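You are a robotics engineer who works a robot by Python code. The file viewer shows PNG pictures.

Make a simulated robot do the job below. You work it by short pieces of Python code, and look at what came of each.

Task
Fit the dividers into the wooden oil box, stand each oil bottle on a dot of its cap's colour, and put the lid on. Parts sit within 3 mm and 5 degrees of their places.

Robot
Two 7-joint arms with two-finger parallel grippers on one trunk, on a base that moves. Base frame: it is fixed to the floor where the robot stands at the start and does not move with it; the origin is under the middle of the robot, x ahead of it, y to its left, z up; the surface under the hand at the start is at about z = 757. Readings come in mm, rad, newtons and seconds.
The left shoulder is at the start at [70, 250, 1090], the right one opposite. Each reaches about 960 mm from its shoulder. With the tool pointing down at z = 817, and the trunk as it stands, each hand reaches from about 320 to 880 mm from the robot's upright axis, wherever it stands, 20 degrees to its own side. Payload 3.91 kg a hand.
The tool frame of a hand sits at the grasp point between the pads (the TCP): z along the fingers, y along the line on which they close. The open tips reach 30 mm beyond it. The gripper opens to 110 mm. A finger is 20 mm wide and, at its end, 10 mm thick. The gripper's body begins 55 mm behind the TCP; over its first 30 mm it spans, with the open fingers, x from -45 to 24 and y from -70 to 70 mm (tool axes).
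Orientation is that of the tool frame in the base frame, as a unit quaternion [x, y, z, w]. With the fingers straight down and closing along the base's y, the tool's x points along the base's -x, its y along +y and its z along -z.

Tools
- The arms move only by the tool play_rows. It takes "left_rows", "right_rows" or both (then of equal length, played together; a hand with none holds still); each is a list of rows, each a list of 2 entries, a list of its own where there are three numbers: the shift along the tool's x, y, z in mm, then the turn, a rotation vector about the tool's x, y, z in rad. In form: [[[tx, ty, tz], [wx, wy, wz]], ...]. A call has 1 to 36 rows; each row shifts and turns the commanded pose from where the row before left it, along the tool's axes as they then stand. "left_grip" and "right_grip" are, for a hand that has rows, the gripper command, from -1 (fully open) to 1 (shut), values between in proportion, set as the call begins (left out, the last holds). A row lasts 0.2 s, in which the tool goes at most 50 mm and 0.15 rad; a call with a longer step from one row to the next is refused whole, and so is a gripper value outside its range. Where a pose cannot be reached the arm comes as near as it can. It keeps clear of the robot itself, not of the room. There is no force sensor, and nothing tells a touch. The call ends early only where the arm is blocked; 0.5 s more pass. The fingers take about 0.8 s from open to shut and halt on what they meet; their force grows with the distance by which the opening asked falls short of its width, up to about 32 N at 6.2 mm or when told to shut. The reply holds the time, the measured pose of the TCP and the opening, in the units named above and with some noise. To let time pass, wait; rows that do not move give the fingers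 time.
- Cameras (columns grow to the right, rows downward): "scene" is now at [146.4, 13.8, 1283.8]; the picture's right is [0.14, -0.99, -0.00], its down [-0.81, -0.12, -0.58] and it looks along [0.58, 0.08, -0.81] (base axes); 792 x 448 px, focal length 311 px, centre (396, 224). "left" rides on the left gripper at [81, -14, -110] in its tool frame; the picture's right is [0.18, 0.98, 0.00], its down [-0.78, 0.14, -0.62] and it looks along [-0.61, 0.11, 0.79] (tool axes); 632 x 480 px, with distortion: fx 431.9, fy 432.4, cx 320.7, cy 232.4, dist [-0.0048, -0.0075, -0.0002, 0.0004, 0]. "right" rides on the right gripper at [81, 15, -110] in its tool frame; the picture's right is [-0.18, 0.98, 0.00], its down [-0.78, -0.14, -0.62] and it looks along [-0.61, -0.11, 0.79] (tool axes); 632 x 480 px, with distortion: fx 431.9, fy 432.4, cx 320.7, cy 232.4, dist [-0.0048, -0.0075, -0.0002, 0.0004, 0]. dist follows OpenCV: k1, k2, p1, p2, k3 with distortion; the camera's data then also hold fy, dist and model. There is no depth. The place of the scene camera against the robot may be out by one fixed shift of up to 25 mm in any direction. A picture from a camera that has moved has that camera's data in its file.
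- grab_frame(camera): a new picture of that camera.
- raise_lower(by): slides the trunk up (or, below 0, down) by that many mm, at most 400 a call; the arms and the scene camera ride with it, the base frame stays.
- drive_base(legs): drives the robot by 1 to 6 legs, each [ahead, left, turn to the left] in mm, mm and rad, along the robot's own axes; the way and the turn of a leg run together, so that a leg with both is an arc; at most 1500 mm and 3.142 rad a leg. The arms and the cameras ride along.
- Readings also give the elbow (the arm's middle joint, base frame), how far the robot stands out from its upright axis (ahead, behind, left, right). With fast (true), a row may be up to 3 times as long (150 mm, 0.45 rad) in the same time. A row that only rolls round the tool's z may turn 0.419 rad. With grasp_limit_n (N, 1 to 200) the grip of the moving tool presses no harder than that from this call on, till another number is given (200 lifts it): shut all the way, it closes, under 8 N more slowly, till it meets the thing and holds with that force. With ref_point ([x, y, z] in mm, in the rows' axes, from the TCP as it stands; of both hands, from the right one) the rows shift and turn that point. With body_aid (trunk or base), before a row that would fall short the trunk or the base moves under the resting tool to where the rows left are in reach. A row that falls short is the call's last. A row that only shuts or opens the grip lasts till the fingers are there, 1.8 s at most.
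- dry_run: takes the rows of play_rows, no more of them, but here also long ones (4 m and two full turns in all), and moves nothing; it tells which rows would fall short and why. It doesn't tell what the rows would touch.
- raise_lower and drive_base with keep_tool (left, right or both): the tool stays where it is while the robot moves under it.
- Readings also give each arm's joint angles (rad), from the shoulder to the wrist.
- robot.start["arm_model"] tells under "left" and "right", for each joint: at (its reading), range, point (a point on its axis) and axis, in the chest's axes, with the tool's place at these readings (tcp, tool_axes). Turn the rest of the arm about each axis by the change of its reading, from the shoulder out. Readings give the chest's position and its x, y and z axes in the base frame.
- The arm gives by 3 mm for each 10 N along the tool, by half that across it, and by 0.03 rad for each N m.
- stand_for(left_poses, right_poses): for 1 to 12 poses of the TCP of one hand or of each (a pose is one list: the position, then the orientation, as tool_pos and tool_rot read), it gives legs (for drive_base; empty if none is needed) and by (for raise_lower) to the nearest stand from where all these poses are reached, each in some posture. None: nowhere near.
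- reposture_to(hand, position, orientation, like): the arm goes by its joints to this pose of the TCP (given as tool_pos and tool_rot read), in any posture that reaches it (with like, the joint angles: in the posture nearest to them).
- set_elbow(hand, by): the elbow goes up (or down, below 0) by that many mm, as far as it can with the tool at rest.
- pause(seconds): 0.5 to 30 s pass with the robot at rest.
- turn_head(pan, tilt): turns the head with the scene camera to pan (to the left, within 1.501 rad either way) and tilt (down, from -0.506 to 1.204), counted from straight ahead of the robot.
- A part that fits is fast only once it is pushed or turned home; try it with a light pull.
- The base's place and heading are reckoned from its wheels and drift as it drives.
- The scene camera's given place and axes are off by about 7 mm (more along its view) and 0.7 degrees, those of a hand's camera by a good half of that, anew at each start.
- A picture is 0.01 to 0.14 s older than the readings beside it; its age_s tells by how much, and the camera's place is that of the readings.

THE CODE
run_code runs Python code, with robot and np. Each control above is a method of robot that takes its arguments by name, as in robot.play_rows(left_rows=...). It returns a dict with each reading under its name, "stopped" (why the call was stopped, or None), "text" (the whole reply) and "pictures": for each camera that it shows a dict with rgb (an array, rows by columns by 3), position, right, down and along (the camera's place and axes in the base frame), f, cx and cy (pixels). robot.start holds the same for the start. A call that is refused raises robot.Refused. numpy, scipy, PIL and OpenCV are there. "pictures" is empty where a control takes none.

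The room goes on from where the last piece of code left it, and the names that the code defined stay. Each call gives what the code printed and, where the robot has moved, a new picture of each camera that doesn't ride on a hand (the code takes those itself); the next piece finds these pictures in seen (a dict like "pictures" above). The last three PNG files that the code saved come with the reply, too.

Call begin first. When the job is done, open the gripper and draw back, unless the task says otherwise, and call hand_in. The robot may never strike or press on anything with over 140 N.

Request:
begin()

```text
The code runs in /workdir/runs/start0.
time_s: 0.0
left_tool_pos: [533.8, 269.6, 1105.1]
left_tool_rot: [0.0, 1.0, 0.0, -0.001]
left_finger_gap: 110.2
left_joint angles: [1.707, 0.866, -1.19, 1.82, 1.791, -2.011, 1.021]
left_elbow: [341.5, 538.4, 1139.7]
right_tool_pos: [484.3, -123.8, 1020.2]
right_tool_rot: [0.001, 1.0, -0.001, -0.002]
right_finger_gap: 109.8
right_joint angles: [1.529, 0.613, -1.175, 2.012, -1.44, 1.922, -1.724]
right_elbow: [408.0, -465.3, 1085.9]
trunk travel left (down, up): [-525.0, 415.0]
robot x, y, heading: [3.4, -2.1, -0.002]
stands out: [590.0, 290.0, 625.0, 544.0]
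chest position: [4.3, 1.3, 1089.6]
chest axes: [[1.0, 0.0, -0.0039], [0.0, 1.0, -0.0005], [0.0039, 0.0005, 1.0]]
head pan, tilt: [0.143, 0.946]
at 0 s; pictures: scene
```

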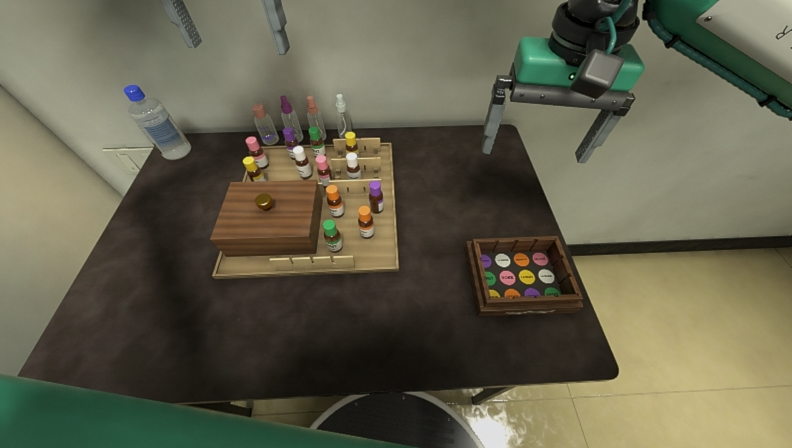

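```python
from PIL import Image
import cv2, json, os
print(robot.start.keys())
print(robot.start['arm_model'])
sc=robot.start['pictures']['scene']
print({k:v for k,v in sc.items() if k!='rgb'})
def save(p,name,scale=1,crop=None):
    a=p['rgb'] if isinstance(p,dict) else p
    im=Image.fromarray(np.asarray(a,dtype=np.uint8))
    if crop: im=im.crop(crop)
    if scale!=1: im=im.resize((int(im.width*scale),int(im.height*scale)),Image.LANCZOS)
    im.save(name)
save(sc,'s.png',4,(190,70,430,290))
for c in ['left','right']:
    r=robot.grab_frame(camera=c)
    p=r['pictures'][c]
    print({k:v for k,v in p.items() if k!='rgb'})
    save(p,c+'.png',1.5)
print(r['text'])
```

```text
dict_keys(['stopped', 'text', 'time_s', 'left_tool_pos', 'left_tool_rot', 'left_finger_gap', 'left_joint angles', 'left_elbow', 'right_tool_pos', 'right_tool_rot', 'right_finger_gap', 'right_joint angles', 'right_elbow', 'trunk travel left (down, up)', 'robot x, y, heading', 'stands out', 'chest position', 'chest axes', 'head pan, tilt', 'pictures', 'arm_model'])
{'left': {'at': [1.70658, 0.86533, -1.19014, 1.82055, 1.79123, -2.01097, 1.02172], 'range': [[-1.15192, 2.96706], [-0.40143, 2.56563], [-2.56563, 2.56563], [0.03491, 2.51327], [-2.86234, 2.86234], [-2.00713, 2.00713], [-3.00197, 3.00197]], 'point': [[65.7, 173.9, 0.7], [65.7, 249.5, 0.7], [142.8, 340.8, 11.6], [335.5, 541.9, 46.3], [406.8, 462.3, 101.2], [524.8, 268.2, 209.1], [525.2, 268.2, 154.1]], 'axis': [[0.0, -1.0, -0.0005], [-0.1392, -0.0005, 0.9903], [-0.6421, -0.7612, -0.0906], [0.4093, -0.2405, -0.8801], [-0.4693, 0.7717, -0.4291], [-0.853, -0.5219, -0.0057], [-0.0066, -0.0002, 1.0]], 'slides': [False, False, False, False, False, False, False], 'tcp': [526.1, 268.2, 19.1], 'tool_axes': [[-1.0, 0.0, -0.0066], [0.0, 1.0, 0.0002],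 [0.0066, 0.0002, -1.0]]}, 'right': {'at': [1.52943, 0.61261, -1.17513, 2.01306, -1.44059, 1.92073, -1.72473], 'range': [[-1.15192, 2.96706], [-0.40143, 2.56563], [-2.56563, 2.56563], [0.03491, 2.51327], [-2.86234, 2.86234], [-2.00713, 2.00713], [-3.00197, 3.00197]], 'point': [[65.7, -174.9, 0.5], [65.7, -250.5, 0.5], [163.8, -319.5, -3.2], [403.7, -465.4, -4.5], [439.9, -359.4, 38.7], [475.7, -125.9, 125.2], [476.1, -125.9, 70.2]], 'axis': [[0.0, -1.0, -0.0005], [-0.0374, 0.0005, -0.9993], [0.8176, -0.575, -0.0308], [-0.187, -0.3158, 0.9302], [0.1423, 0.9282, 0.3438], [-0.988, 0.154, -0.0068], [0.0069, -0.0001, -1.0]], 'slides': [False, False, False, False, False, False, False], 'tcp': [477.0, -125.9, -64.8], 'tool_axes': [[-1.0, 0.0008, -0.0069], [0.0008, 1.0, -0.0001], [0.0069, -0.0001, -1.0]]}}
{'position': array([ 146.4,   13.8, 1283.8]), 'right': array([ 1.430e-01, -9.897e-01, -1.000e-04]), 'down': array([-0.8054, -0.1163, -0.5812]), 'along': array([ 0.5752,  0.0832, -0.8138]), 'f': 311.3, 'cx': 396.0, 'cy': 224.0, 'age_s': 0.036}
{'position': array([ 454.3,  256.1, 1214.3]), 'right': array([-1.777e-01,  9.841e-01, -7.000e-04]), 'down': array([0.7764, 0.1407, 0.6144]), 'along': array([ 0.6048,  0.1085, -0.789 ]), 'f': 431.9, 'cx': 320.7, 'cy': 232.4, 'fy': 432.4, 'dist': array([-0.0048, -0.0075, -0.0002,  0.0004,  0.    ]), 'model': 'radial', 'age_s': 0.027}
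{'position': array([ 404.7, -110.6, 1131. ]), 'right': array([ 0.1775,  0.9842, -0.0013]), 'down': array([ 0.7754, -0.1391,  0.616 ]), 'along': array([ 0.6061, -0.1103, -0.7877]), 'f': 431.9, 'cx': 320.7, 'cy': 232.4, 'fy': 432.4, 'dist': array([-0.0048, -0.0075, -0.0002,  0.0004,  0.    ]), 'model': 'radial', 'age_s': 0.032}
taken
at 0 s; pictures: s.png, left.png, right.png
```

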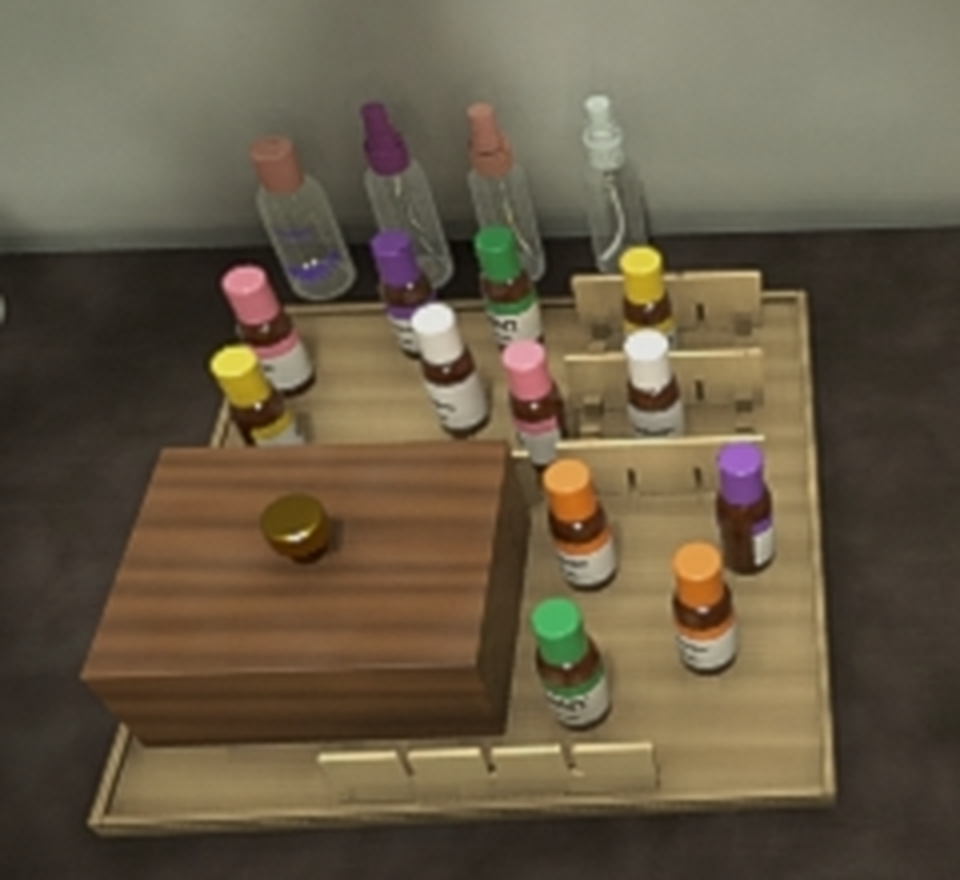

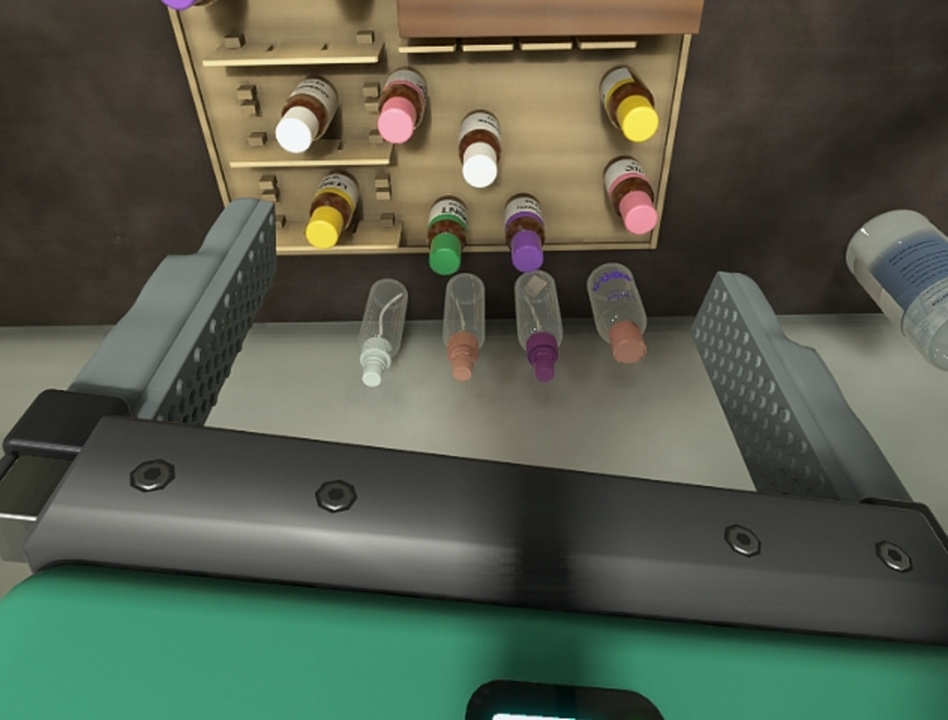

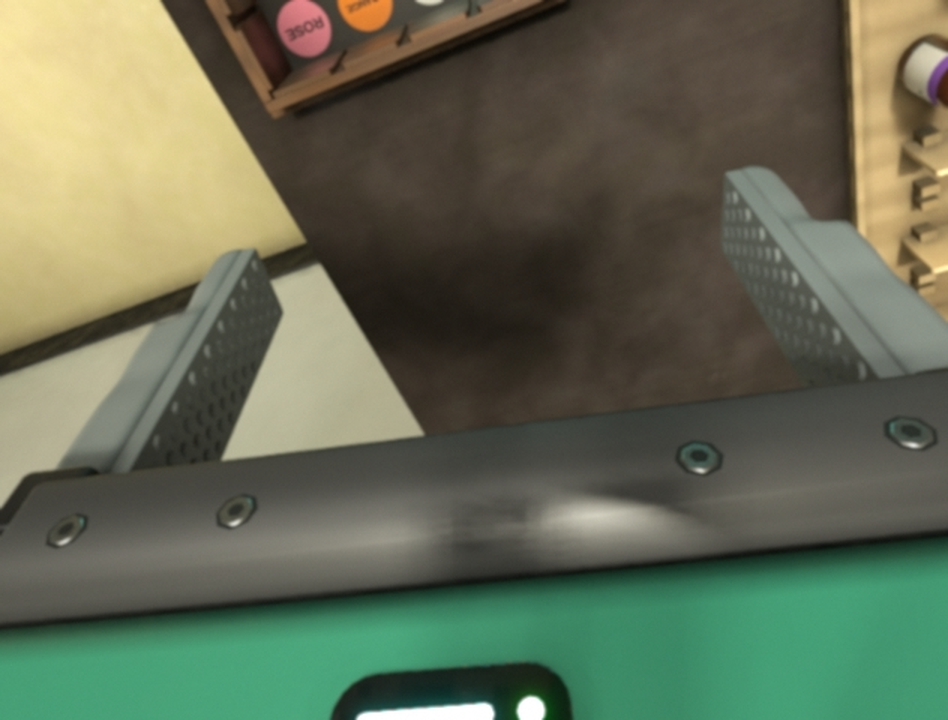

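```python
from scipy.spatial.transform import Rotation as Rot
from scipy.optimize import least_squares
np.set_printoptions(precision=2,suppress=True,linewidth=160)
def ray(p,u,v):
    f=p['f']; fy=p.get('fy',f)
    x=(u-p['cx'])/f; y=(v-p['cy'])/fy
    if 'dist' in p:
        K=np.array([[f,0,p['cx']],[0,fy,p['cy']],[0,0,1]])
        x,y=cv2.undistortPoints(np.array([[[u,v]]],float),K,np.array(p['dist']))[0,0]
    d=np.array(p['along'])+x*np.array(p['right'])+y*np.array(p['down'])
    return np.array(p['position']),d/np.linalg.norm(d)
def onz(p,u,v,z):
    o,d=ray(p,u,v); return o+d*(z-o[2])/d[2]
def proj(p,X):
    X=np.atleast_2d(X)-np.array(p['position'])
    c=np.stack([X@np.array(p['right']),X@np.array(p['down']),X@np.array(p['along'])],1)
    x=c[:,0]/c[:,2]; y=c[:,1]/c[:,2]
    if 'dist' in p:
        k1,k2,p1,p2,k3=p['dist']; r2=x*x+y*y; g=1+k1*r2+k2*r2*r2+k3*r2**3
        x,y=x*g+2*p1*x*y+p2*(r2+2*x*x), y*g+p1*(r2+2*y*y)+2*p2*x*y
    return np.stack([p['cx']+p['f']*x,p['cy']+p.get('fy',p['f'])*y],1)
for n,(u,v,z) in dict(boxFL=(481,315,757),boxFR=(582,311,757),boxBLtop=(472,239,810),boxBRtop=(559,236,810),trayFL=(213,278,757),trayFR=(398,271,757),trayBR=(392,144,767),trayBL=(252,146,767),tabFR=(618,378,757),tabFL=(20,375,757),tabBR=(515,125,757),tabFmid=(300,398,757),knob=(264,200,850),water=(175,152,757)).items():
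    print(n,onz(sc,u,v,z))
save(sc,'s.png',7,(455,225,600,325))
```

```text
boxFL [ 349.26 -104.57  757.  ]
boxFR [ 381.42 -277.93  757.  ]
boxBLtop [467.94 -78.52 810.  ]
boxBRtop [ 497.13 -235.21  810.  ]
trayFL [348.83 385.23 757.  ]
trayFR [411.99  48.44 757.  ]
trayBR [753.35 111.65 767.  ]
trayBL [696.25 454.82 767.  ]
tabFR [ 279.73 -311.51  757.  ]
tabFL [152.08 601.47 757.  ]
tabBR [ 888.44 -202.4   757.  ]
tabFmid [183.84 163.43 757.  ]
knob [471.72 302.55 850.  ]
water [658.2  644.06 757.  ]
at 0 s; pictures: s.png
```

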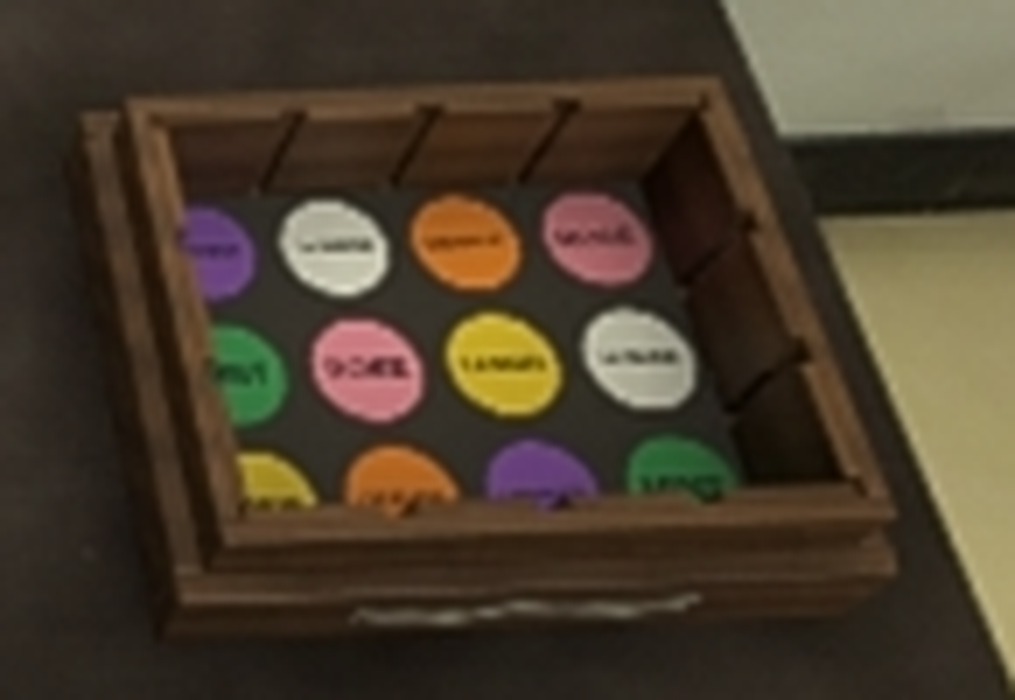

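```python
import time
ST={'last':robot.start}
R0=np.array([[-1,0,0],[0,1,0],[0,0,-1]],float)
def Rz(deg): return Rot.from_euler('z',deg,degrees=True).as_matrix()
def Rx(deg): return Rot.from_euler('x',deg,degrees=True).as_matrix()
def Ry(deg): return Rot.from_euler('y',deg,degrees=True).as_matrix()
def Rd(yaw,tilt=0): # tilt>0: fingers swing toward the camera's side (camera looks more straight down)
    return Rz(yaw)@R0@Ry(tilt)
def upd(r):
    if 'left_tool_pos' in r: ST['last']=r
    return r
def meas(h,r=None):
    r=r or ST['last']
    return np.array(r[h+'_tool_pos'],float),Rot.from_quat(r[h+'_tool_rot']).as_matrix()
CMD={h:meas(h) for h in ['left','right']}
def mkrows(p0,Ra,p1,Rb,step=40,astep=0.13,ease=True,n=None):
    p1=np.array(p1,float)
    rv=Rot.from_matrix(Ra.T@Rb).as_rotvec()
    d=np.linalg.norm(p1-p0); a=np.linalg.norm(rv)
    if n is None: n=max(1,int(np.ceil(max(d/step,a/astep))))
    if ease and n>=3:
        w=np.array([0.35,0.7]+[1]*(n-2)+[0.65,0.3])
    else: w=np.ones(n)
    s=np.concatenate([[0],np.cumsum(w)/w.sum()])
    rows=[]
    for i in range(len(w)):
        Ri=Ra@Rot.from_rotvec(rv*s[i]).as_matrix()
        rows.append([(Ri.T@((p1-p0)*(s[i+1]-s[i]))).tolist(),(rv*(s[i+1]-s[i])).tolist()])
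    return rows
def dry(h,poses):
    p,R=CMD[h]; rows=[]
    for (q,Q) in poses:
        rows+=mkrows(p,R,q,Q,n=1); p,R=np.array(q,float),Q
    r=robot.dry_run(**{h+'_rows':rows})
    return r['text']
print(meas('left'))
print(dry('left',[((430,-170,1000),Rd(10))]))
print(dry('left',[((430,-170,1000),Rd(10)),((430,-240,830),Rd(10))]))
print(dry('left',[((430,-170,1000),Rd(-80)),((430,-240,830),Rd(-80))]))
print(dry('left',[((430,-170,1000),Rd(100)),((430,-240,830),Rd(100))]))
print(dry('left',[((720,180,1000),Rd(-80)),((720,180,810),Rd(-80))]))
print(dry('left',[((720,180,1000),Rd(100)),((720,180,810),Rd(100))]))
print(dry('left',[((380,180,1000),Rd(-80)),((380,180,810),Rd(-80))]))
print(dry('left',[((380,180,1000),Rd(100)),((380,180,810),Rd(100))]))
print(dry('right',[((350,-480,1050),Rd(0))]))
```

```text
(array([ 533.8,  269.6, 1105.1]), array([[-1.,  0., -0.],
       [ 0.,  1.,  0.],
       [ 0.,  0., -1.]]))
left hand would fall short: row 1 (row 1: the arm would meet the other arm; short by 132.0 mm and 0.052 rad; the last pose is in reach with the trunk moved by 200.0 mm; with body_aid the robot looks for a place from which the rows are in reach)
left hand would fall short: row 1, 2 (row 1: the arm would meet the other arm; short by 132.0 mm and 0.052 rad; another posture of the arm reaches the last pose; with body_aid the robot looks for a place from which the rows are in reach)
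left hand would fall short: row 1, 2 (row 1: the arm would meet the other arm; short by 132.0 mm and 0.384 rad; the last pose is in reach with the trunk moved by -50.0 mm; with body_aid the robot looks for a place from which the rows are in reach)
left hand would fall short: row 1, 2 (row 1: the arm would meet the other arm; short by 181.0 mm and 0.663 rad; the last pose is in reach with the trunk moved by 50.0 mm; with body_aid the robot looks for a place from which the rows are in reach)
every row is in reach
every row is in reach
every row is in reach
left hand would fall short: row 2 (row 2: joint 3, 7 at its end (1 is at the shoulder); short by 119.0 mm and 0.0 rad; another posture of the arm reaches the last pose; with body_aid the robot looks for a place from which the rows are in reach)
every row is in reach
at 0 s; pictures: scene
```

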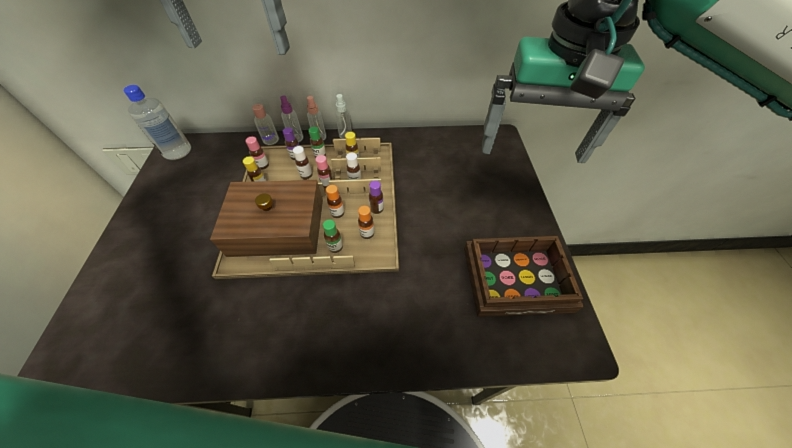

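```python
def play(h,rows,grip=None,**kw):
    out=None
    for i in range(0,len(rows),36):
        a={h+'_rows':rows[i:i+36]}
        if grip is not None: a[h+'_grip']=grip
        out=upd(robot.play_rows(**a,**kw))
        if out['stopped'] or 'short' in out['text']:
            print('!!',out['stopped'],out['text'][:400]); 
            CMD[h]=meas(h); raise RuntimeError('stopped')
    return out
def path(h,poses,grip=None,step=40,astep=0.13,ease=True,**kw):
    p,R=CMD[h]; rows=[]
    for (q,Q) in poses:
        if Q is None: Q=R
        rows+=mkrows(p,R,q,Q,step,astep,ease); p,R=np.array(q,float),Q
    out=play(h,rows,grip,**kw)
    CMD[h]=(p,R)
    return out
def go(h,p,R=None,**kw): return path(h,[(p,R)],**kw)
def err(h):
    p,R=meas(h); q,Q=CMD[h]
    return p-q, np.degrees(Rot.from_matrix(R@Q.T).as_rotvec())
r=go('right',(380,-540,1050),Rd(0))
print(r['text']); print(err('right'))
print(dry('left',[((430,-170,1000),Rd(10)),((430,-240,830),Rd(10))]))
print(dry('left',[((430,-170,1000),Rd(-80)),((430,-240,830),Rd(-80))]))
print(dry('left',[((430,-170,1000),Rd(100)),((430,-240,830),Rd(100))]))
print(dry('left',[((430,-170,1000),Rd(-170)),((430,-240,830),Rd(-170))]))
```

```text
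time_s: 3.2
left_tool_pos: [534.8, 268.3, 1105.0]
left_tool_rot: [0.0, 1.0, 0.0, -0.001]
left_finger_gap: 110.2
left_joint angles: [1.695, 0.86, -1.176, 1.815, 1.785, -2.019, 1.019]
left_elbow: [341.3, 542.0, 1131.5]
right_tool_pos: [382.7, -543.1, 1047.7]
right_tool_rot: [0.0, 1.0, 0.001, 0.001]
right_finger_gap: 109.8
right_joint angles: [1.583, 1.658, -1.159, 1.998, -1.388, 1.95, -2.765]
right_elbow: [52.2, -646.7, 1096.9]
right joints allow a turn about the tool's z of: [5.76, -0.175]
trunk travel left (down, up): [-525.0, 415.0]
robot x, y, heading: [3.4, -2.1, -0.002]
stands out: [591.0, 290.0, 623.0, 719.0]
chest position: [3.2, -0.3, 1090.0]
chest axes: [[1.0, -0.0001, -0.003], [0.0001, 1.0, 0.0008], [0.003, -0.0008, 1.0]]
head pan, tilt: [0.143, 0.946]
(array([ 2.7, -3.1, -2.3]), array([ 0.11, -0.11,  0.  ]))
every row is in reach
every row is in reach
left hand would fall short: row 2 (row 2: the arm would meet the robot's body; short by 179.0 mm and 0.0 rad; another posture of the arm reaches the last pose; with body_aid the robot looks for a place from which the rows are in reach)
every row is in reach
at 3 s; pictures: scene
```

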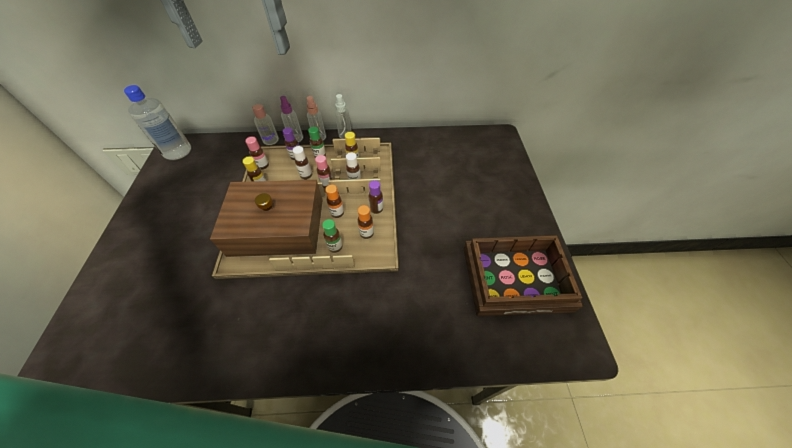

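```python
PICS={}
def snap(h,name,scale=1.5,crop=None,show=True):
    r=upd(robot.grab_frame(camera=h)); p=dict(r['pictures'][h])
    if h!='scene':
        p['tp'],p['tR']=meas(h); p['hand']=h
    p['r']={k:v for k,v in r.items() if k!='pictures'}
    PICS[name]=p
    if show: save(p,name+'.png',scale,crop)
    return p
r=robot.grab_frame(camera='left'); print(r.keys())
CAM0={}
for h in ['left','right']:
    p=snap(h,'t',show=False); tp,tR=p['tp'],p['tR']
    Rc=np.stack([p['right'],p['down'],p['along']],1)
    CAM0[h]=(tR.T@(p['position']-tp),tR.T@Rc); print(CAM0[h])
def lookpose(h,T,dist,R,px=(320,135)):
    t,Rc=CAM0[h]
    d=np.array([(px[0]-320.7)/432,(px[1]-232.4)/432,1]); d/=np.linalg.norm(d)
    c=np.array(T,float)-R@Rc@d*dist
    return c-R@t
BOX=np.array([432,-165,780.])
R=Rd(0,22); p=lookpose('left',BOX,300,R); print(p)
print(dry('left',[((450,-100,1080),R),(p,R)]))
```

```text
dict_keys(['stopped', 'text', 'taken', 'pictures'])
(array([  81.22,  -14.1 , -109.44]), array([[ 0.18, -0.78, -0.6 ],
       [ 0.98,  0.14,  0.11],
       [ 0.  , -0.61,  0.79]]))
(array([  81.18,   14.02, -112.43]), array([[-0.18, -0.77, -0.61],
       [ 0.98, -0.14, -0.11],
       [-0.  , -0.62,  0.79]]))
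[ 451.27 -173.29  946.9 ]
every row is in reach
at 3 s; pictures: scene
```

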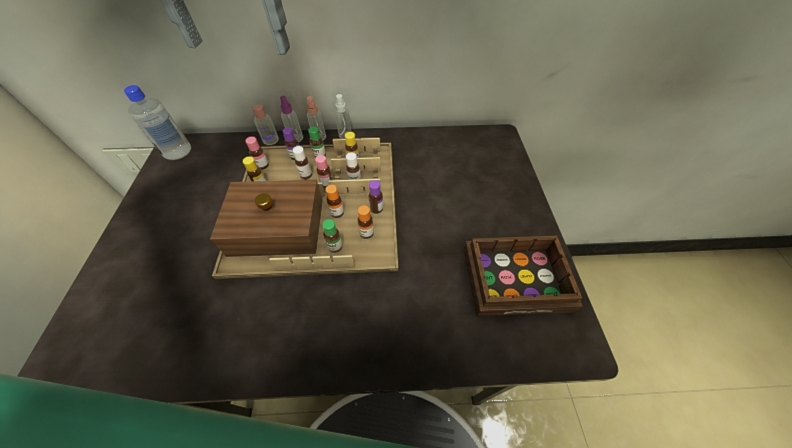

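```python
r=path('left',[((450,-100,1080),R),(p,R)])
print(r['text']); print(err('left'))
for i in range(4):
    r=upd(robot.pause(seconds=0.5)); print(r['left_tool_pos'],r['left_tool_rot'],r['right_tool_pos'],r['chest position'])
    q=snap('left','b0',2,show=(i==3)); tp,tR=meas('left')
    Rc=np.stack([q['right'],q['down'],q['along']],1)
    print('  cam',q['position'],tR.T@(q['position']-tp), Rot.from_matrix(tR.T@Rc).as_rotvec()*1000)
print(err('left'),err('right'))
```

```text
time_s: 7.8
left_tool_pos: [450.7, -173.4, 945.7]
left_tool_rot: [0.0, 0.982, 0.001, -0.188]
left_finger_gap: 110.2
left_joint angles: [1.705, -0.089, -1.641, 1.395, 2.091, -1.552, 1.459]
left_elbow: [461.7, 197.1, 1140.3]
right_tool_pos: [382.4, -543.2, 1047.5]
right_tool_rot: [0.0, 1.0, 0.002, 0.002]
right_finger_gap: 109.8
right_joint angles: [1.583, 1.66, -1.159, 2.005, -1.388, 1.944, -2.761]
right_elbow: [52.2, -651.6, 1099.6]
left joints allow a turn about the tool's z of: [4.538, -1.92]
trunk travel left (down, up): [-525.0, 415.0]
robot x, y, heading: [3.4, -2.1, -0.002]
stands out: [576.0, 290.0, 312.0, 721.0]
chest position: [3.4, -2.8, 1091.7]
chest axes: [[1.0, 0.0, -0.0031], [0.0, 1.0, 0.0025], [0.0031, -0.0025, 1.0]]
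head pan, tilt: [0.143, 0.946]
(array([-0.57, -0.11, -1.2 ]), array([ 0.11, -0.32, -0.02]))
[450.7, -173.3, 945.8] [0.0, 0.982, 0.001, -0.188] [382.5, -543.2, 1047.4] [3.4, -2.8, 1091.7]
  cam [ 416.  -189.1 1079.4] [  81.6   -15.55 -111.37] [-550.59 -460.21 1336.82]
[450.7, -173.3, 945.7] [0.0, 0.982, 0.001, -0.188] [382.4, -543.2, 1047.5] [3.4, -2.8, 1091.7]
  cam [ 416.  -189.1 1079.4] [  81.63  -15.55 -111.46] [-550.54 -460.13 1336.88]
[450.7, -173.4, 945.7] [0.0, 0.982, 0.001, -0.188] [382.4, -543.2, 1047.5] [3.4, -2.8, 1091.7]
  cam [ 416.  -189.1 1079.4] [  81.63  -15.45 -111.46] [-550.58 -460.09 1336.93]
[450.7, -173.4, 945.7] [0.0, 0.982, 0.001, -0.188] [382.4, -543.2, 1047.5] [3.4, -2.8, 1091.7]
  cam [ 416.  -189.1 1079.4] [  81.63  -15.45 -111.46] [-550.58 -460.09 1336.93]
(array([-0.57, -0.11, -1.2 ]), array([ 0.11, -0.32, -0.02])) (array([ 2.4, -3.2, -2.5]), array([ 0.23, -0.23,  0.  ]))
at 10 s; pictures: scene, b0.png
```

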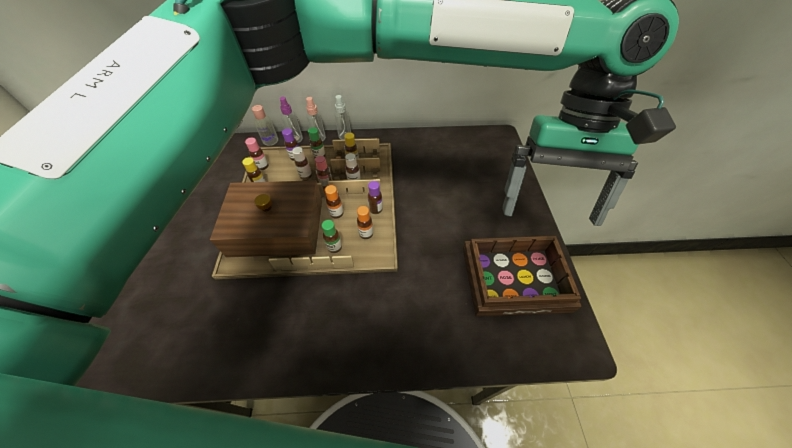

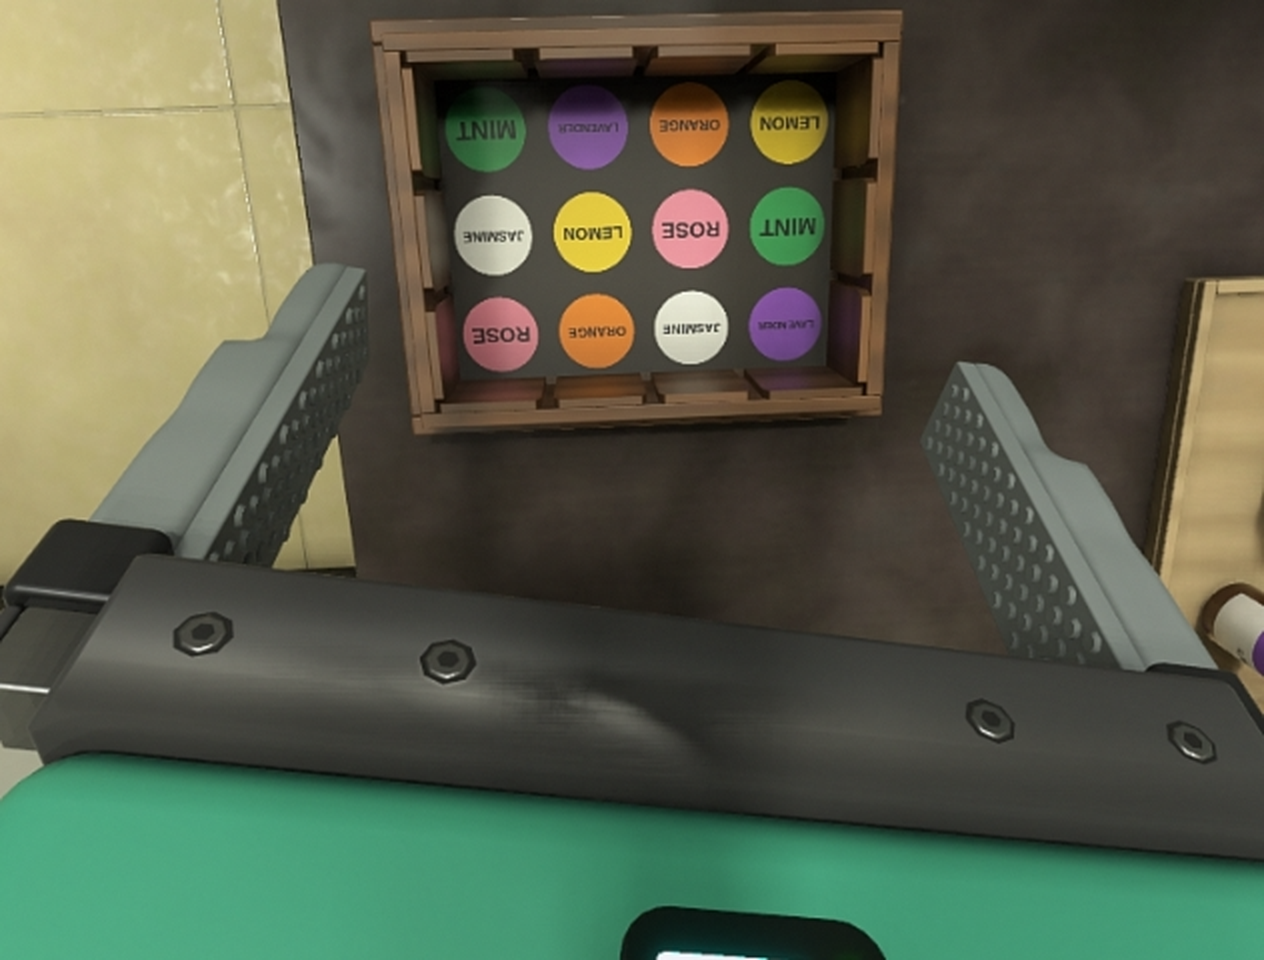

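```python
def view(h,name,T,dist,yaw,tilt,px=(320,135),show=False,scale=2):
    R=Rd(yaw,tilt); p=lookpose(h,T,dist,R,px)
    t=dry(h,[(p,R)])
    if 'every row' not in t: print(name,'skip',t); return None
    go(h,p,R); upd(robot.pause(seconds=0.5))
    q=snap(h,name,scale,show=show); tp,tR=meas(h)
    Rc=np.stack([q['right'],q['down'],q['along']],1)
    print(name,p,err(h),'cam',tR.T@(q['position']-tp), Rot.from_matrix(tR.T@Rc).as_rotvec()*1000)
    return q
BOX=np.array([432,-165,765.])
for i,(d,yaw,tilt,px) in enumerate([(260,10,25,(320,150)),(330,10,0,(320,120)),(300,30,15,(340,130)),(380,-10,30,(200,80)),(300,-40,20,(320,135)),(270,-80,25,(320,150)),(330,-80,0,(320,130)),(350,-110,15,(430,100)),(330,-80,40,(330,180))]):
    view('left','b%d'%(i+1),BOX,d,yaw,tilt,px)
def sheet(names,fn,cols=3,sc=0.8):
    ims=[cv2.resize(PICS[n]['rgb'][:330],None,fx=sc,fy=sc,interpolation=cv2.INTER_AREA) for n in names if n in PICS]
    while len(ims)%cols: ims.append(ims[0]*0)
    save(np.vstack([np.hstack(ims[i:i+cols]) for i in range(0,len(ims),cols)]),fn)
sheet(['b%d'%i for i in range(1,10)],'sheet.png')
```

```text
b1 [ 452.23 -168.23  890.54] (array([-1.13, -3.07, -1.14]), array([ 0.16,  0.3 , -0.17])) cam [  80.85  -13.21 -109.4 ] [-553.17 -462.79 1337.58]
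b2 [ 386.71 -181.89  958.56] (array([-0.91, -1.41, -2.26]), array([0.11, 0.01, 0.21])) cam [  80.68  -12.88 -110.64] [-549.6  -459.37 1332.95]
b3 [ 446.29 -181.03  932.68] (array([ 0.71, -1.77,  0.22]), array([-0.19, -0.3 , -0.04])) cam [  80.84  -14.62 -110.2 ] [-550.78 -456.09 1336.86]
b4 [521.76 -90.95 997.42] (array([ 1.24, -1.95,  0.58]), array([-0.04,  0.14,  0.04])) cam [  80.58  -14.17 -108.95] [-550.48 -462.5  1337.85]
b5 [ 436.96 -179.99  932.47] (array([ 0.04, -1.51, -1.17]), array([-0.25,  0.06,  0.15])) cam [  80.84  -14.34 -111.5 ] [-549.91 -458.21 1337.75]
b6 [ 427.93 -185.06  900.51] (array([ 0.87, -1.44, -0.11]), array([ 0.27, -0.02, -0.03])) cam [  80.82  -15.52 -109.61] [-553.54 -458.09 1335.71]
b7 [ 412.83 -113.54  955.64] (array([-0.53, -1.56, -0.14]), array([ 0.16,  0.01, -0.02])) cam [  80.73  -14.97 -110.98] [-552.34 -459.78 1339.45]
b8 [ 338.08 -164.13  972.37] (array([ 0.82, -1.87, -0.57]), array([-0.14,  0.05, -0.12])) cam [  80.21  -16.44 -109.09] [-551.26 -459.32 1333.96]
b9 skip left hand would fall short: row 1 (row 1: joint 2, 6 at its end (1 is at the shoulder); short by 34.0 mm and 0.244 rad; no clear posture reaches the last pose from here; it does with the base -71.0 mm ahead and -71.0 to the left; it does with the tool turned by [-0.262, -0.052, 0.0] rad about the base axes; with body_aid the robot looks for a place from which the rows are in reach)
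at 27 s; pictures: scene, sheet.png
```

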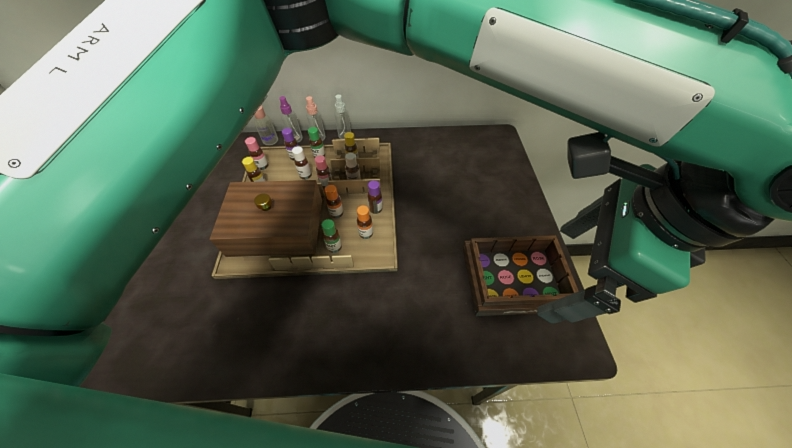

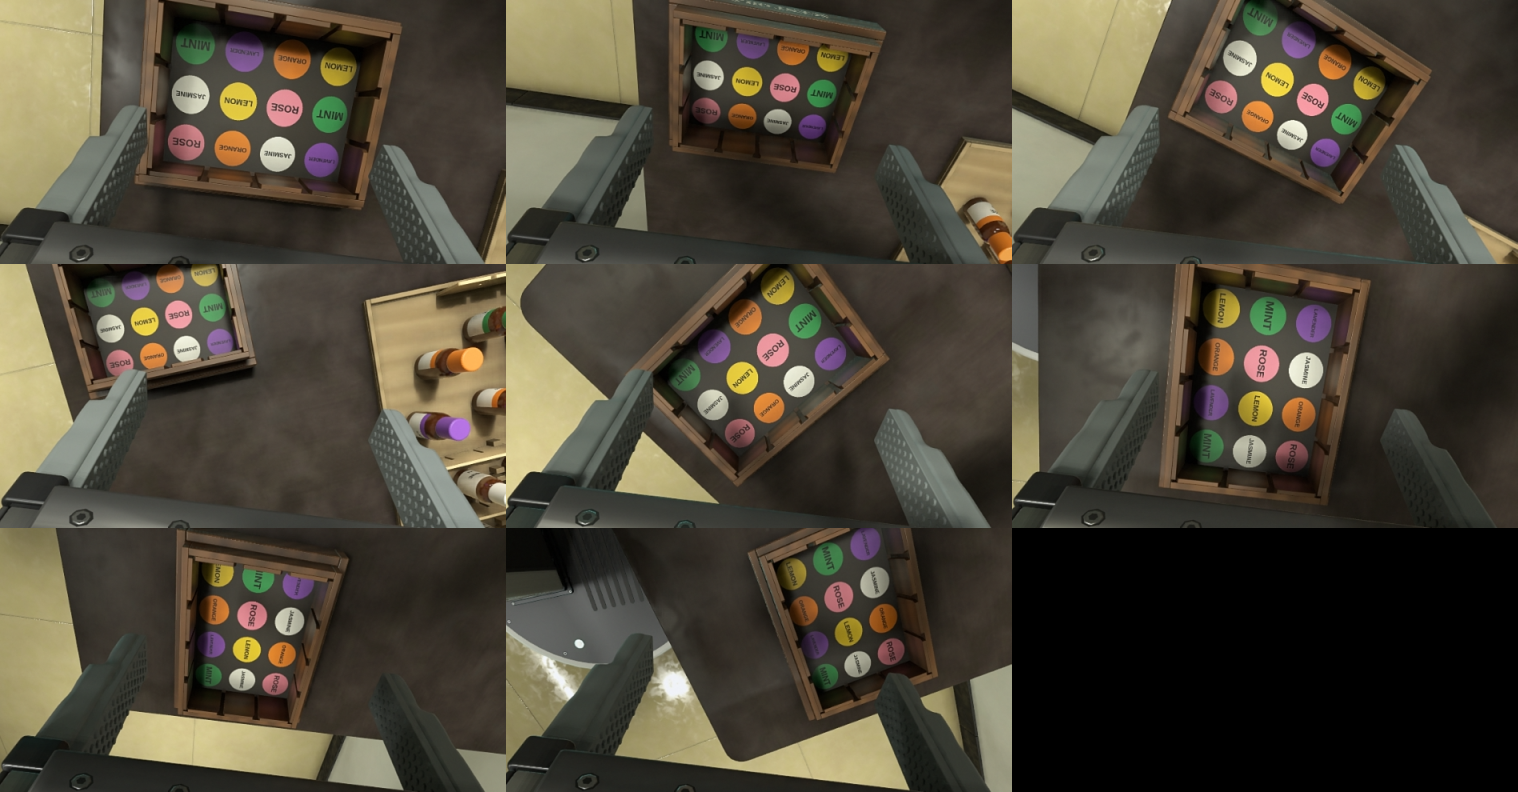

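```python
from scipy.ndimage import map_coordinates, gaussian_filter
DOTS=[['green','purple','orange','yellow'],['white','yellow','pink','green'],['pink','orange','white','purple']]
P=np.array([onz(PICS['b0'],u,v,765) for u,v in [(243,64.5),(294,63.5),(344.5,62),(394.5,61),(246.5,117.5),(296.5,116),(345.5,114.5),(393.5,113),(250,167),(298.5,165.5),(345.5,163.5),(392.5,162)]])
print(P.mean(0),(P[3]-P[0])/3,(P[8]-P[0])/2)
def grid(b):
    x,y,z,yaw,pu,pv=b
    return np.array([[x,y,z]+Rz(yaw)@np.array([(i-1)*pu,(j-1.5)*pv,0]) for i in range(3) for j in range(4)])
d=(P[3]-P[0]+P[7]-P[4]+P[11]-P[8])/9
b=np.array([*P.mean(0),np.degrees(np.arctan2(-d[0],d[1])),np.linalg.norm(P[8]-P[0])/2,np.linalg.norm(d)]); print(b)
def samp(p,X):
    uv=proj(p,X.reshape(-1,3)); a=p['rgb'].astype(float)
    return np.stack([map_coordinates(a[...,c],[uv[:,1],uv[:,0]],order=1,mode='constant') for c in range(3)],-1).reshape(*X.shape[:-1],3)
def finddot(p,C,rad=14.3):
    C=C.copy()
    for it,w in enumerate([7,4,2.5,2]):
        th=np.linspace(0,2*np.pi,72,endpoint=False); rr=np.arange(rad-w,rad+w,0.1)
        D=np.stack([np.cos(th),np.sin(th),0*th],1)
        X=C+D[:,None]*rr[None,:,None]
        I=samp(p,X).max(-1); g=-gaussian_filter(I,(0,4),order=(0,1),mode='nearest')
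        k=g.argmax(1); E=X[np.arange(72),k][:,:2]
        s=least_squares(lambda c:np.linalg.norm(E-c[:2],axis=1)-(c[2] if it>1 else rad),[*C[:2],rad],loss='cauchy',f_scale=0.3)
        C[:2]=s.x[:2]
    return C,s.x[2],np.mean(np.abs(s.fun)<0.35)
OBS={}
for n in ['b%d'%i for i in range(9)]:
    p=PICS[n]; o=[]
    for k,C in enumerate(grid(b)):
        c,r,q=finddot(p,C)
        if q>0.85: o.append((k,proj(p,c)[0],c-C,r))
    OBS[n]=o; print(n,len(o),np.mean([x[2] for x in o],0),np.mean([x[3] for x in o]))
```

```text
[ 420.4  -166.73  765.  ] [-6.63 33.88  0.  ] [33.94  6.47  0.  ]
[ 420.4  -166.73  765.     11.06   34.55   34.6 ]
b0 12 [-0.05 -0.3   0.  ] 13.393675553999943
b1 12 [-0.58  0.11  0.  ] 13.28176760885016
b2 8 [-0.87  1.35  0.  ] 13.340912913030422
b3 11 [-1.47 -0.93  0.  ] 13.33273108000747
b4 8 [3.23 0.42 0.  ] 13.376930883871799
b5 12 [ 4.32 -1.36  0.  ] 13.346233799321466
b6 11 [ 5.51 -4.09  0.  ] 13.305832780012468
b7 9 [ 5.11 -4.2   0.  ] 13.358414648471296
b8 11 [ 3.09 -5.73  0.  ] 13.321331139870928
at 27 s; pictures: none, as the robot has not moved
```

```python
def camfrom(p,x,src):
    q=dict(p)
    if src=='cam':
        Rc=Rot.from_matrix(np.stack([p['right'],p['down'],p['along']],1)).as_matrix(); t=np.array(p['position'])
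        Rt=Rc@CAM0[p['hand']][1].T
    else:
        Rt=p['tR']; t=p['tp']+Rt@np.array([81,-14,-110.]); Rc=Rt@CAM0[p['hand']][1]
    t=t+Rt@x[:3]; Rc=Rc@Rot.from_rotvec(x[3:6]/1000).as_matrix()
    q['position']=t; q['right'],q['down'],q['along']=Rc.T
    return q
def fit(src,names):
    def f(x):
        G=grid(x[6:12]); r=[]
        for n in names:
            q=camfrom(PICS[n],x,src)
            ks=[o[0] for o in OBS[n]]
            r.append((proj(q,G[ks])-np.array([o[1] for o in OBS[n]])).ravel())
        return np.concatenate(r+[x[:3]/20,x[3:6]/40])
    s=least_squares(f,np.r_[np.zeros(6),b]); print(src,s.x,'rms',np.sqrt(np.mean(s.fun**2)))
    for n in names:
        q=camfrom(PICS[n],s.x,src); G=grid(s.x[6:12])
        print('  ',n,np.mean([onz(q,*o[1],s.x[8])-G[o[0]] for o in OBS[n]],0))
    return s.x
xc=fit('cam',list(OBS)); xt=fit('tool',list(OBS))
```

```text
cam [   3.97   -6.36   -5.14   -4.12   -1.59   13.67  420.4  -171.69  764.96   10.37   35.2    35.18] rms 0.591486584664552
   b0 [-0.55 -0.4   0.  ]
   b1 [-0.13 -0.11  0.  ]
   b2 [-0.54  1.42 -0.  ]
   b3 [ 0.5  -0.07  0.  ]
   b4 [ 0.1  -0.43  0.  ]
   b5 [ 0.6  -0.14  0.  ]
   b6 [-0.02  0.1   0.  ]
   b7 [-0.12  0.09  0.  ]
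   b8 [-0.08  0.05  0.  ]
tool [  -0.38   -4.03   -3.34    4.36   -5.1     2.6   421.24 -171.86  764.33   10.88   34.84   34.78] rms 0.7562039735156848
   b0 [-0.62  0.9  -0.  ]
   b1 [-0.66 -0.43  0.  ]
   b2 [-0.42  0.12  0.  ]
   b3 [1.09 0.32 0.  ]
   b4 [ 0.14 -0.28 -0.  ]
   b5 [ 0.32 -0.3   0.  ]
   b6 [ 0.28 -0.24  0.  ]
   b7 [-0.6   0.48  0.  ]
   b8 [0.15 0.11 0.  ]
at 27 s; pictures: none, as the robot has not moved
```

```python
BX=np.array([421.0,-171.8,764.6,10.6])
def b2w(X,B=None):
    B=BX if B is None else B
    return np.asarray(X,float)@Rz(B[3]).T+B[:3]
def w2b(X,B=None):
    B=BX if B is None else B
    return (np.asarray(X,float)-B[:3])@Rz(B[3])
GB=grid([0,0,0,0,35,35])
def setcam(p,t,Rc):
    q=dict(p); q['position']=np.array(t); q['right'],q['down'],q['along']=Rc.T; return q
def getcam(p): return np.array(p['position']),np.stack([p['right'],p['down'],p['along']],1)
def pert(p,x):
    t,Rc=getcam(p); return setcam(p,t+x[:3],Rot.from_rotvec(x[3:6]/1000).as_matrix()@Rc)
def pnp(p,X,uv,st=2.0,sr=4.0,spx=0.15):
    f=lambda x:np.r_[(proj(pert(p,x),X)-uv).ravel()/spx,x[:3]/st,x[3:]/sr]
    s=least_squares(f,np.zeros(6)); return pert(p,s.x),s.x,np.sqrt(np.mean(s.fun[:-6]**2))*spx
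QB={}
for n in OBS:
    q,x,rms=pnp(camfrom(PICS[n],(xt),'tool'),b2w(GB[[o[0] for o in OBS[n]]]),np.array([o[1] for o in OBS[n]]))
    QB[n]=q; print(n,x,rms)
def rect(q,z,ur=(-80,80),vr=(-100,100),s=5,B=None):
    us=np.arange(ur[1],ur[0],-1/s); vs=np.arange(vr[1],vr[0],-1/s)
    X=np.stack([*np.meshgrid(us,vs,indexing='ij'),np.full((len(us),len(vs)),z)],-1)
    return samp(q,b2w(X,B))
us=np.arange(80,-80,-.5); vs=np.arange(100,-100,-.5); U,V=np.meshgrid(us,vs,indexing='ij')
m=(np.maximum(abs(U)-52.5,abs(V)-70)>-1)&(np.maximum(abs(U)-52.5,abs(V)-70)<7)
for z in range(26,52,2):
    I=[rect(QB[n],z,s=2).mean(-1) for n in ['b0','b1','b2','b7']]
    I=[(a-gaussian_filter(a,4))[m] for a in I]
    print(z,np.corrcoef(I)[np.triu_indices(4,1)].mean().round(3))
save(PICS['b1'],'a.png',3.5,(150,0,520,280)); save(PICS['b7'],'b.png',3.5,(190,0,470,270))
```

```text
b0 [-0.37 -0.8   2.01 -0.35 -1.79 -5.78] 0.05416200966989879
b1 [-0.93 -0.    1.52  1.3  -4.5  -7.53] 0.0782746156027587
b2 [-1.23 -0.48  1.47  1.83 -2.11 -3.39] 0.06298407511486862
b3 [-1.75 -1.79  1.51  4.36 -0.36 -4.45] 0.08129322207430466
b4 [-1.25 -0.06  0.12 -0.82 -3.19 -7.05] 0.10126319959559796
b5 [-1.07  0.96  2.6  -1.37 -1.03 -5.53] 0.059749338187028184
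b6 [-0.87  1.88  1.42 -5.15 -1.16 -4.42] 0.08954319011951556
b7 [-0.64  2.64  1.49 -5.75 -4.56 -5.19] 0.0860089127942555
b8 [-0.15  1.84  1.92 -3.9   1.53 -2.62] 0.08007122042605551
26 0.091
28 0.093
30 0.183
32 0.25
34 0.249
36 0.204
38 0.407
40 0.659
42 0.361
44 0.14
46 0.078
48 0.132
50 0.201
at 27 s; pictures: a.png, b.png
```

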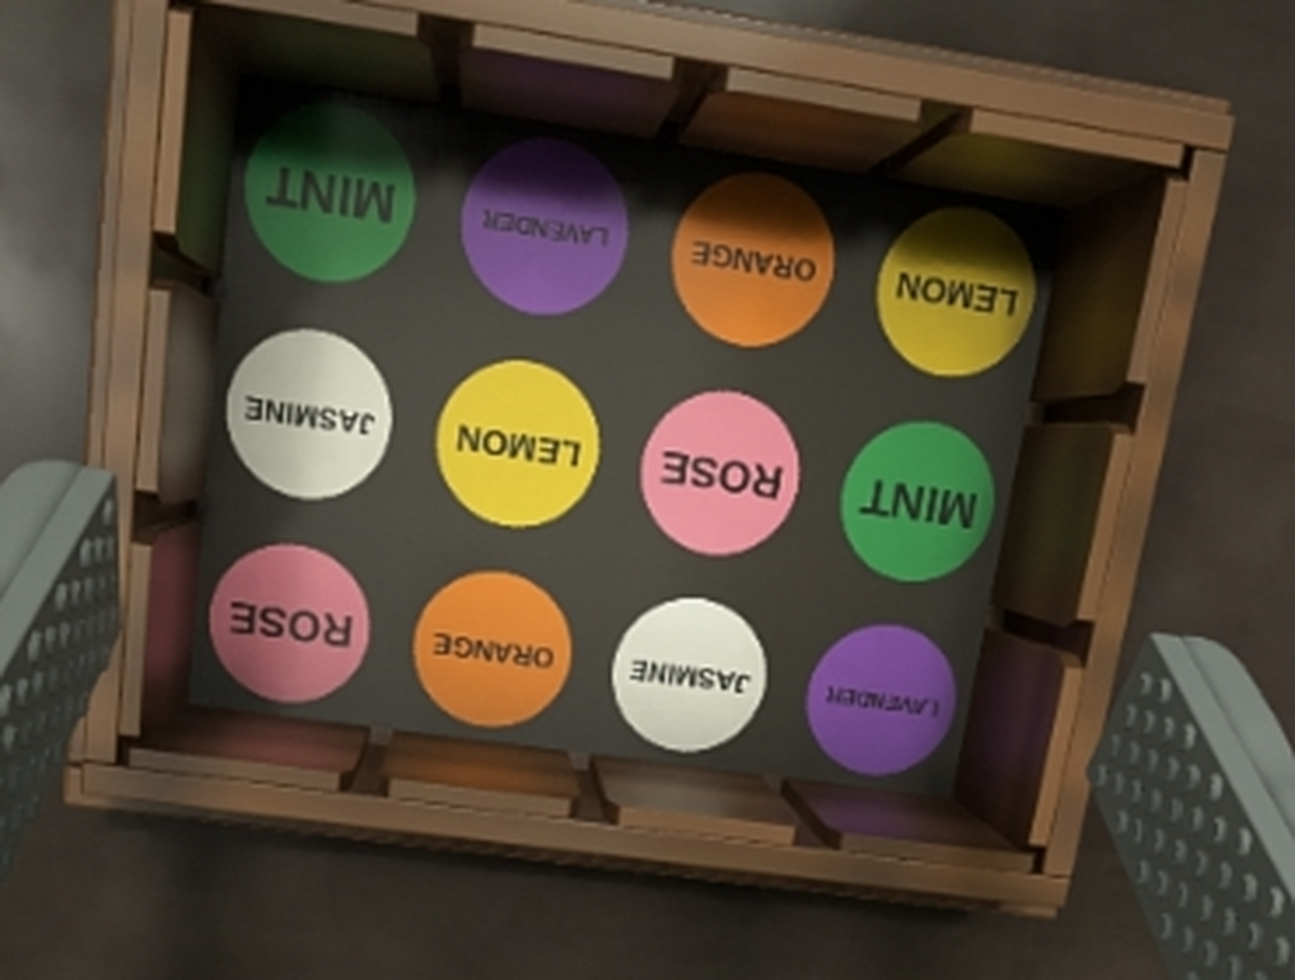

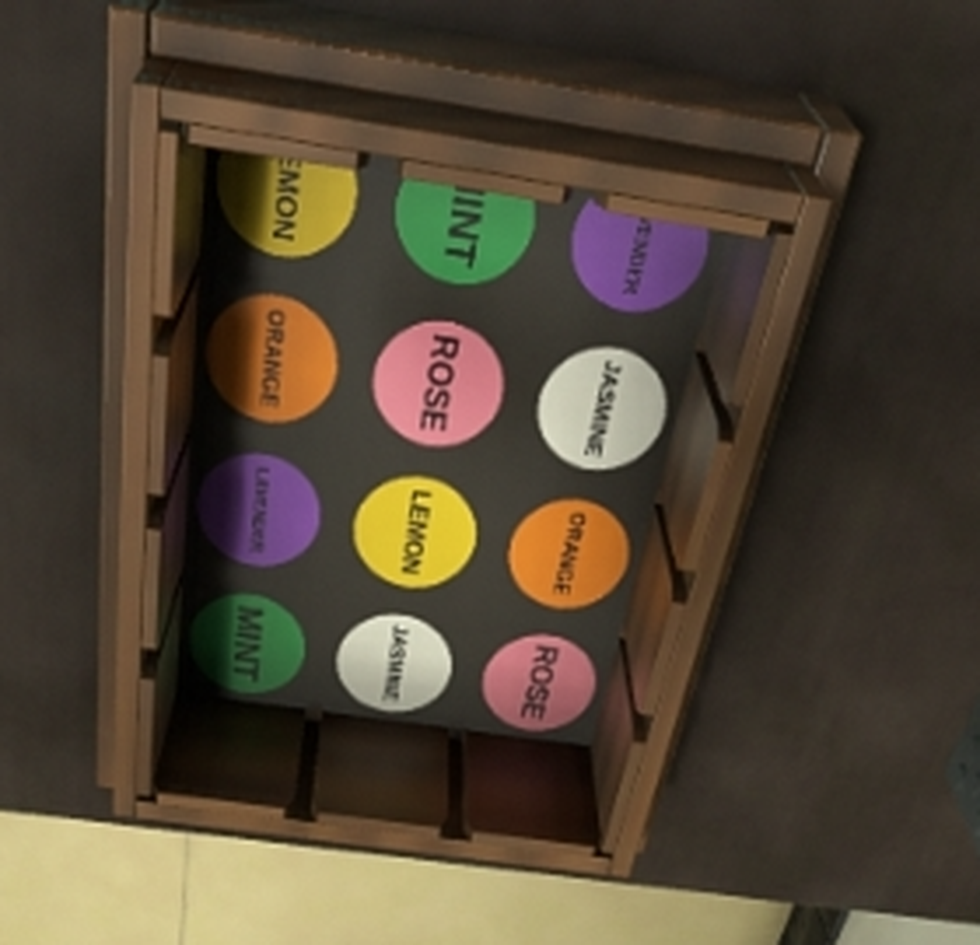

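```python
def gridimg(I,ur,vr,s,stepmm=10):
    I=np.ascontiguousarray(np.clip(I,0,255).astype(np.uint8)); J=I.copy()
    for u in range(int(np.ceil(ur[0]/stepmm))*stepmm,int(ur[1])+1,stepmm):
        y=int(round((ur[1]-u)*s)); cv2.line(J,(0,y),(J.shape[1],y),(0,255,255),1)
    for v in range(int(np.ceil(vr[0]/stepmm))*stepmm,int(vr[1])+1,stepmm):
        x=int(round((vr[1]-v)*s)); cv2.line(J,(x,0),(x,J.shape[0]),(0,255,255),1)
    I=cv2.addWeighted(I,0.75,J,0.25,0)
    for u in range(int(np.ceil(ur[0]/stepmm))*stepmm,int(ur[1])+1,stepmm):
        cv2.putText(I,str(u),(2,int(round((ur[1]-u)*s))+4),0,0.4,(255,255,0),1)
    for v in range(int(np.ceil(vr[0]/stepmm))*stepmm,int(vr[1])+1,stepmm):
        cv2.putText(I,str(v),(int(round((vr[1]-v)*s))-10,12),0,0.4,(255,255,0),1)
    return I
ur,vr=(-70,70),(-90,90)
I=np.median([rect(QB[n],40,ur,vr,7) for n in ['b0','b1','b2','b7','b6']],0)
save(gridimg(I*1.4,ur,vr,7),'a.png')
go('left',(420,-50,1050),Rd(-30,15))
view('left','t0',(450,200,780),380,0,22,(320,135),show=True)
view('left','t1',(630,240,780),380,0,22,(320,135),show=True)
```

```text
t0 [ 465.26  185.74 1026.58] (array([-1.16, -4.04,  0.52]), array([ 0.16, -0.1 ,  0.2 ])) cam [  80.86  -12.52 -109.58] [-550.35 -462.1  1338.28]
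t1 [ 645.26  225.74 1026.58] (array([ 0.44, -2.34, -0.68]), array([ 0.02, -0.21,  0.11])) cam [  81.41  -15.18 -111.45] [-548.94 -456.68 1338.72]
at 35 s; pictures: scene, a.png, t0.png, t1.png
```

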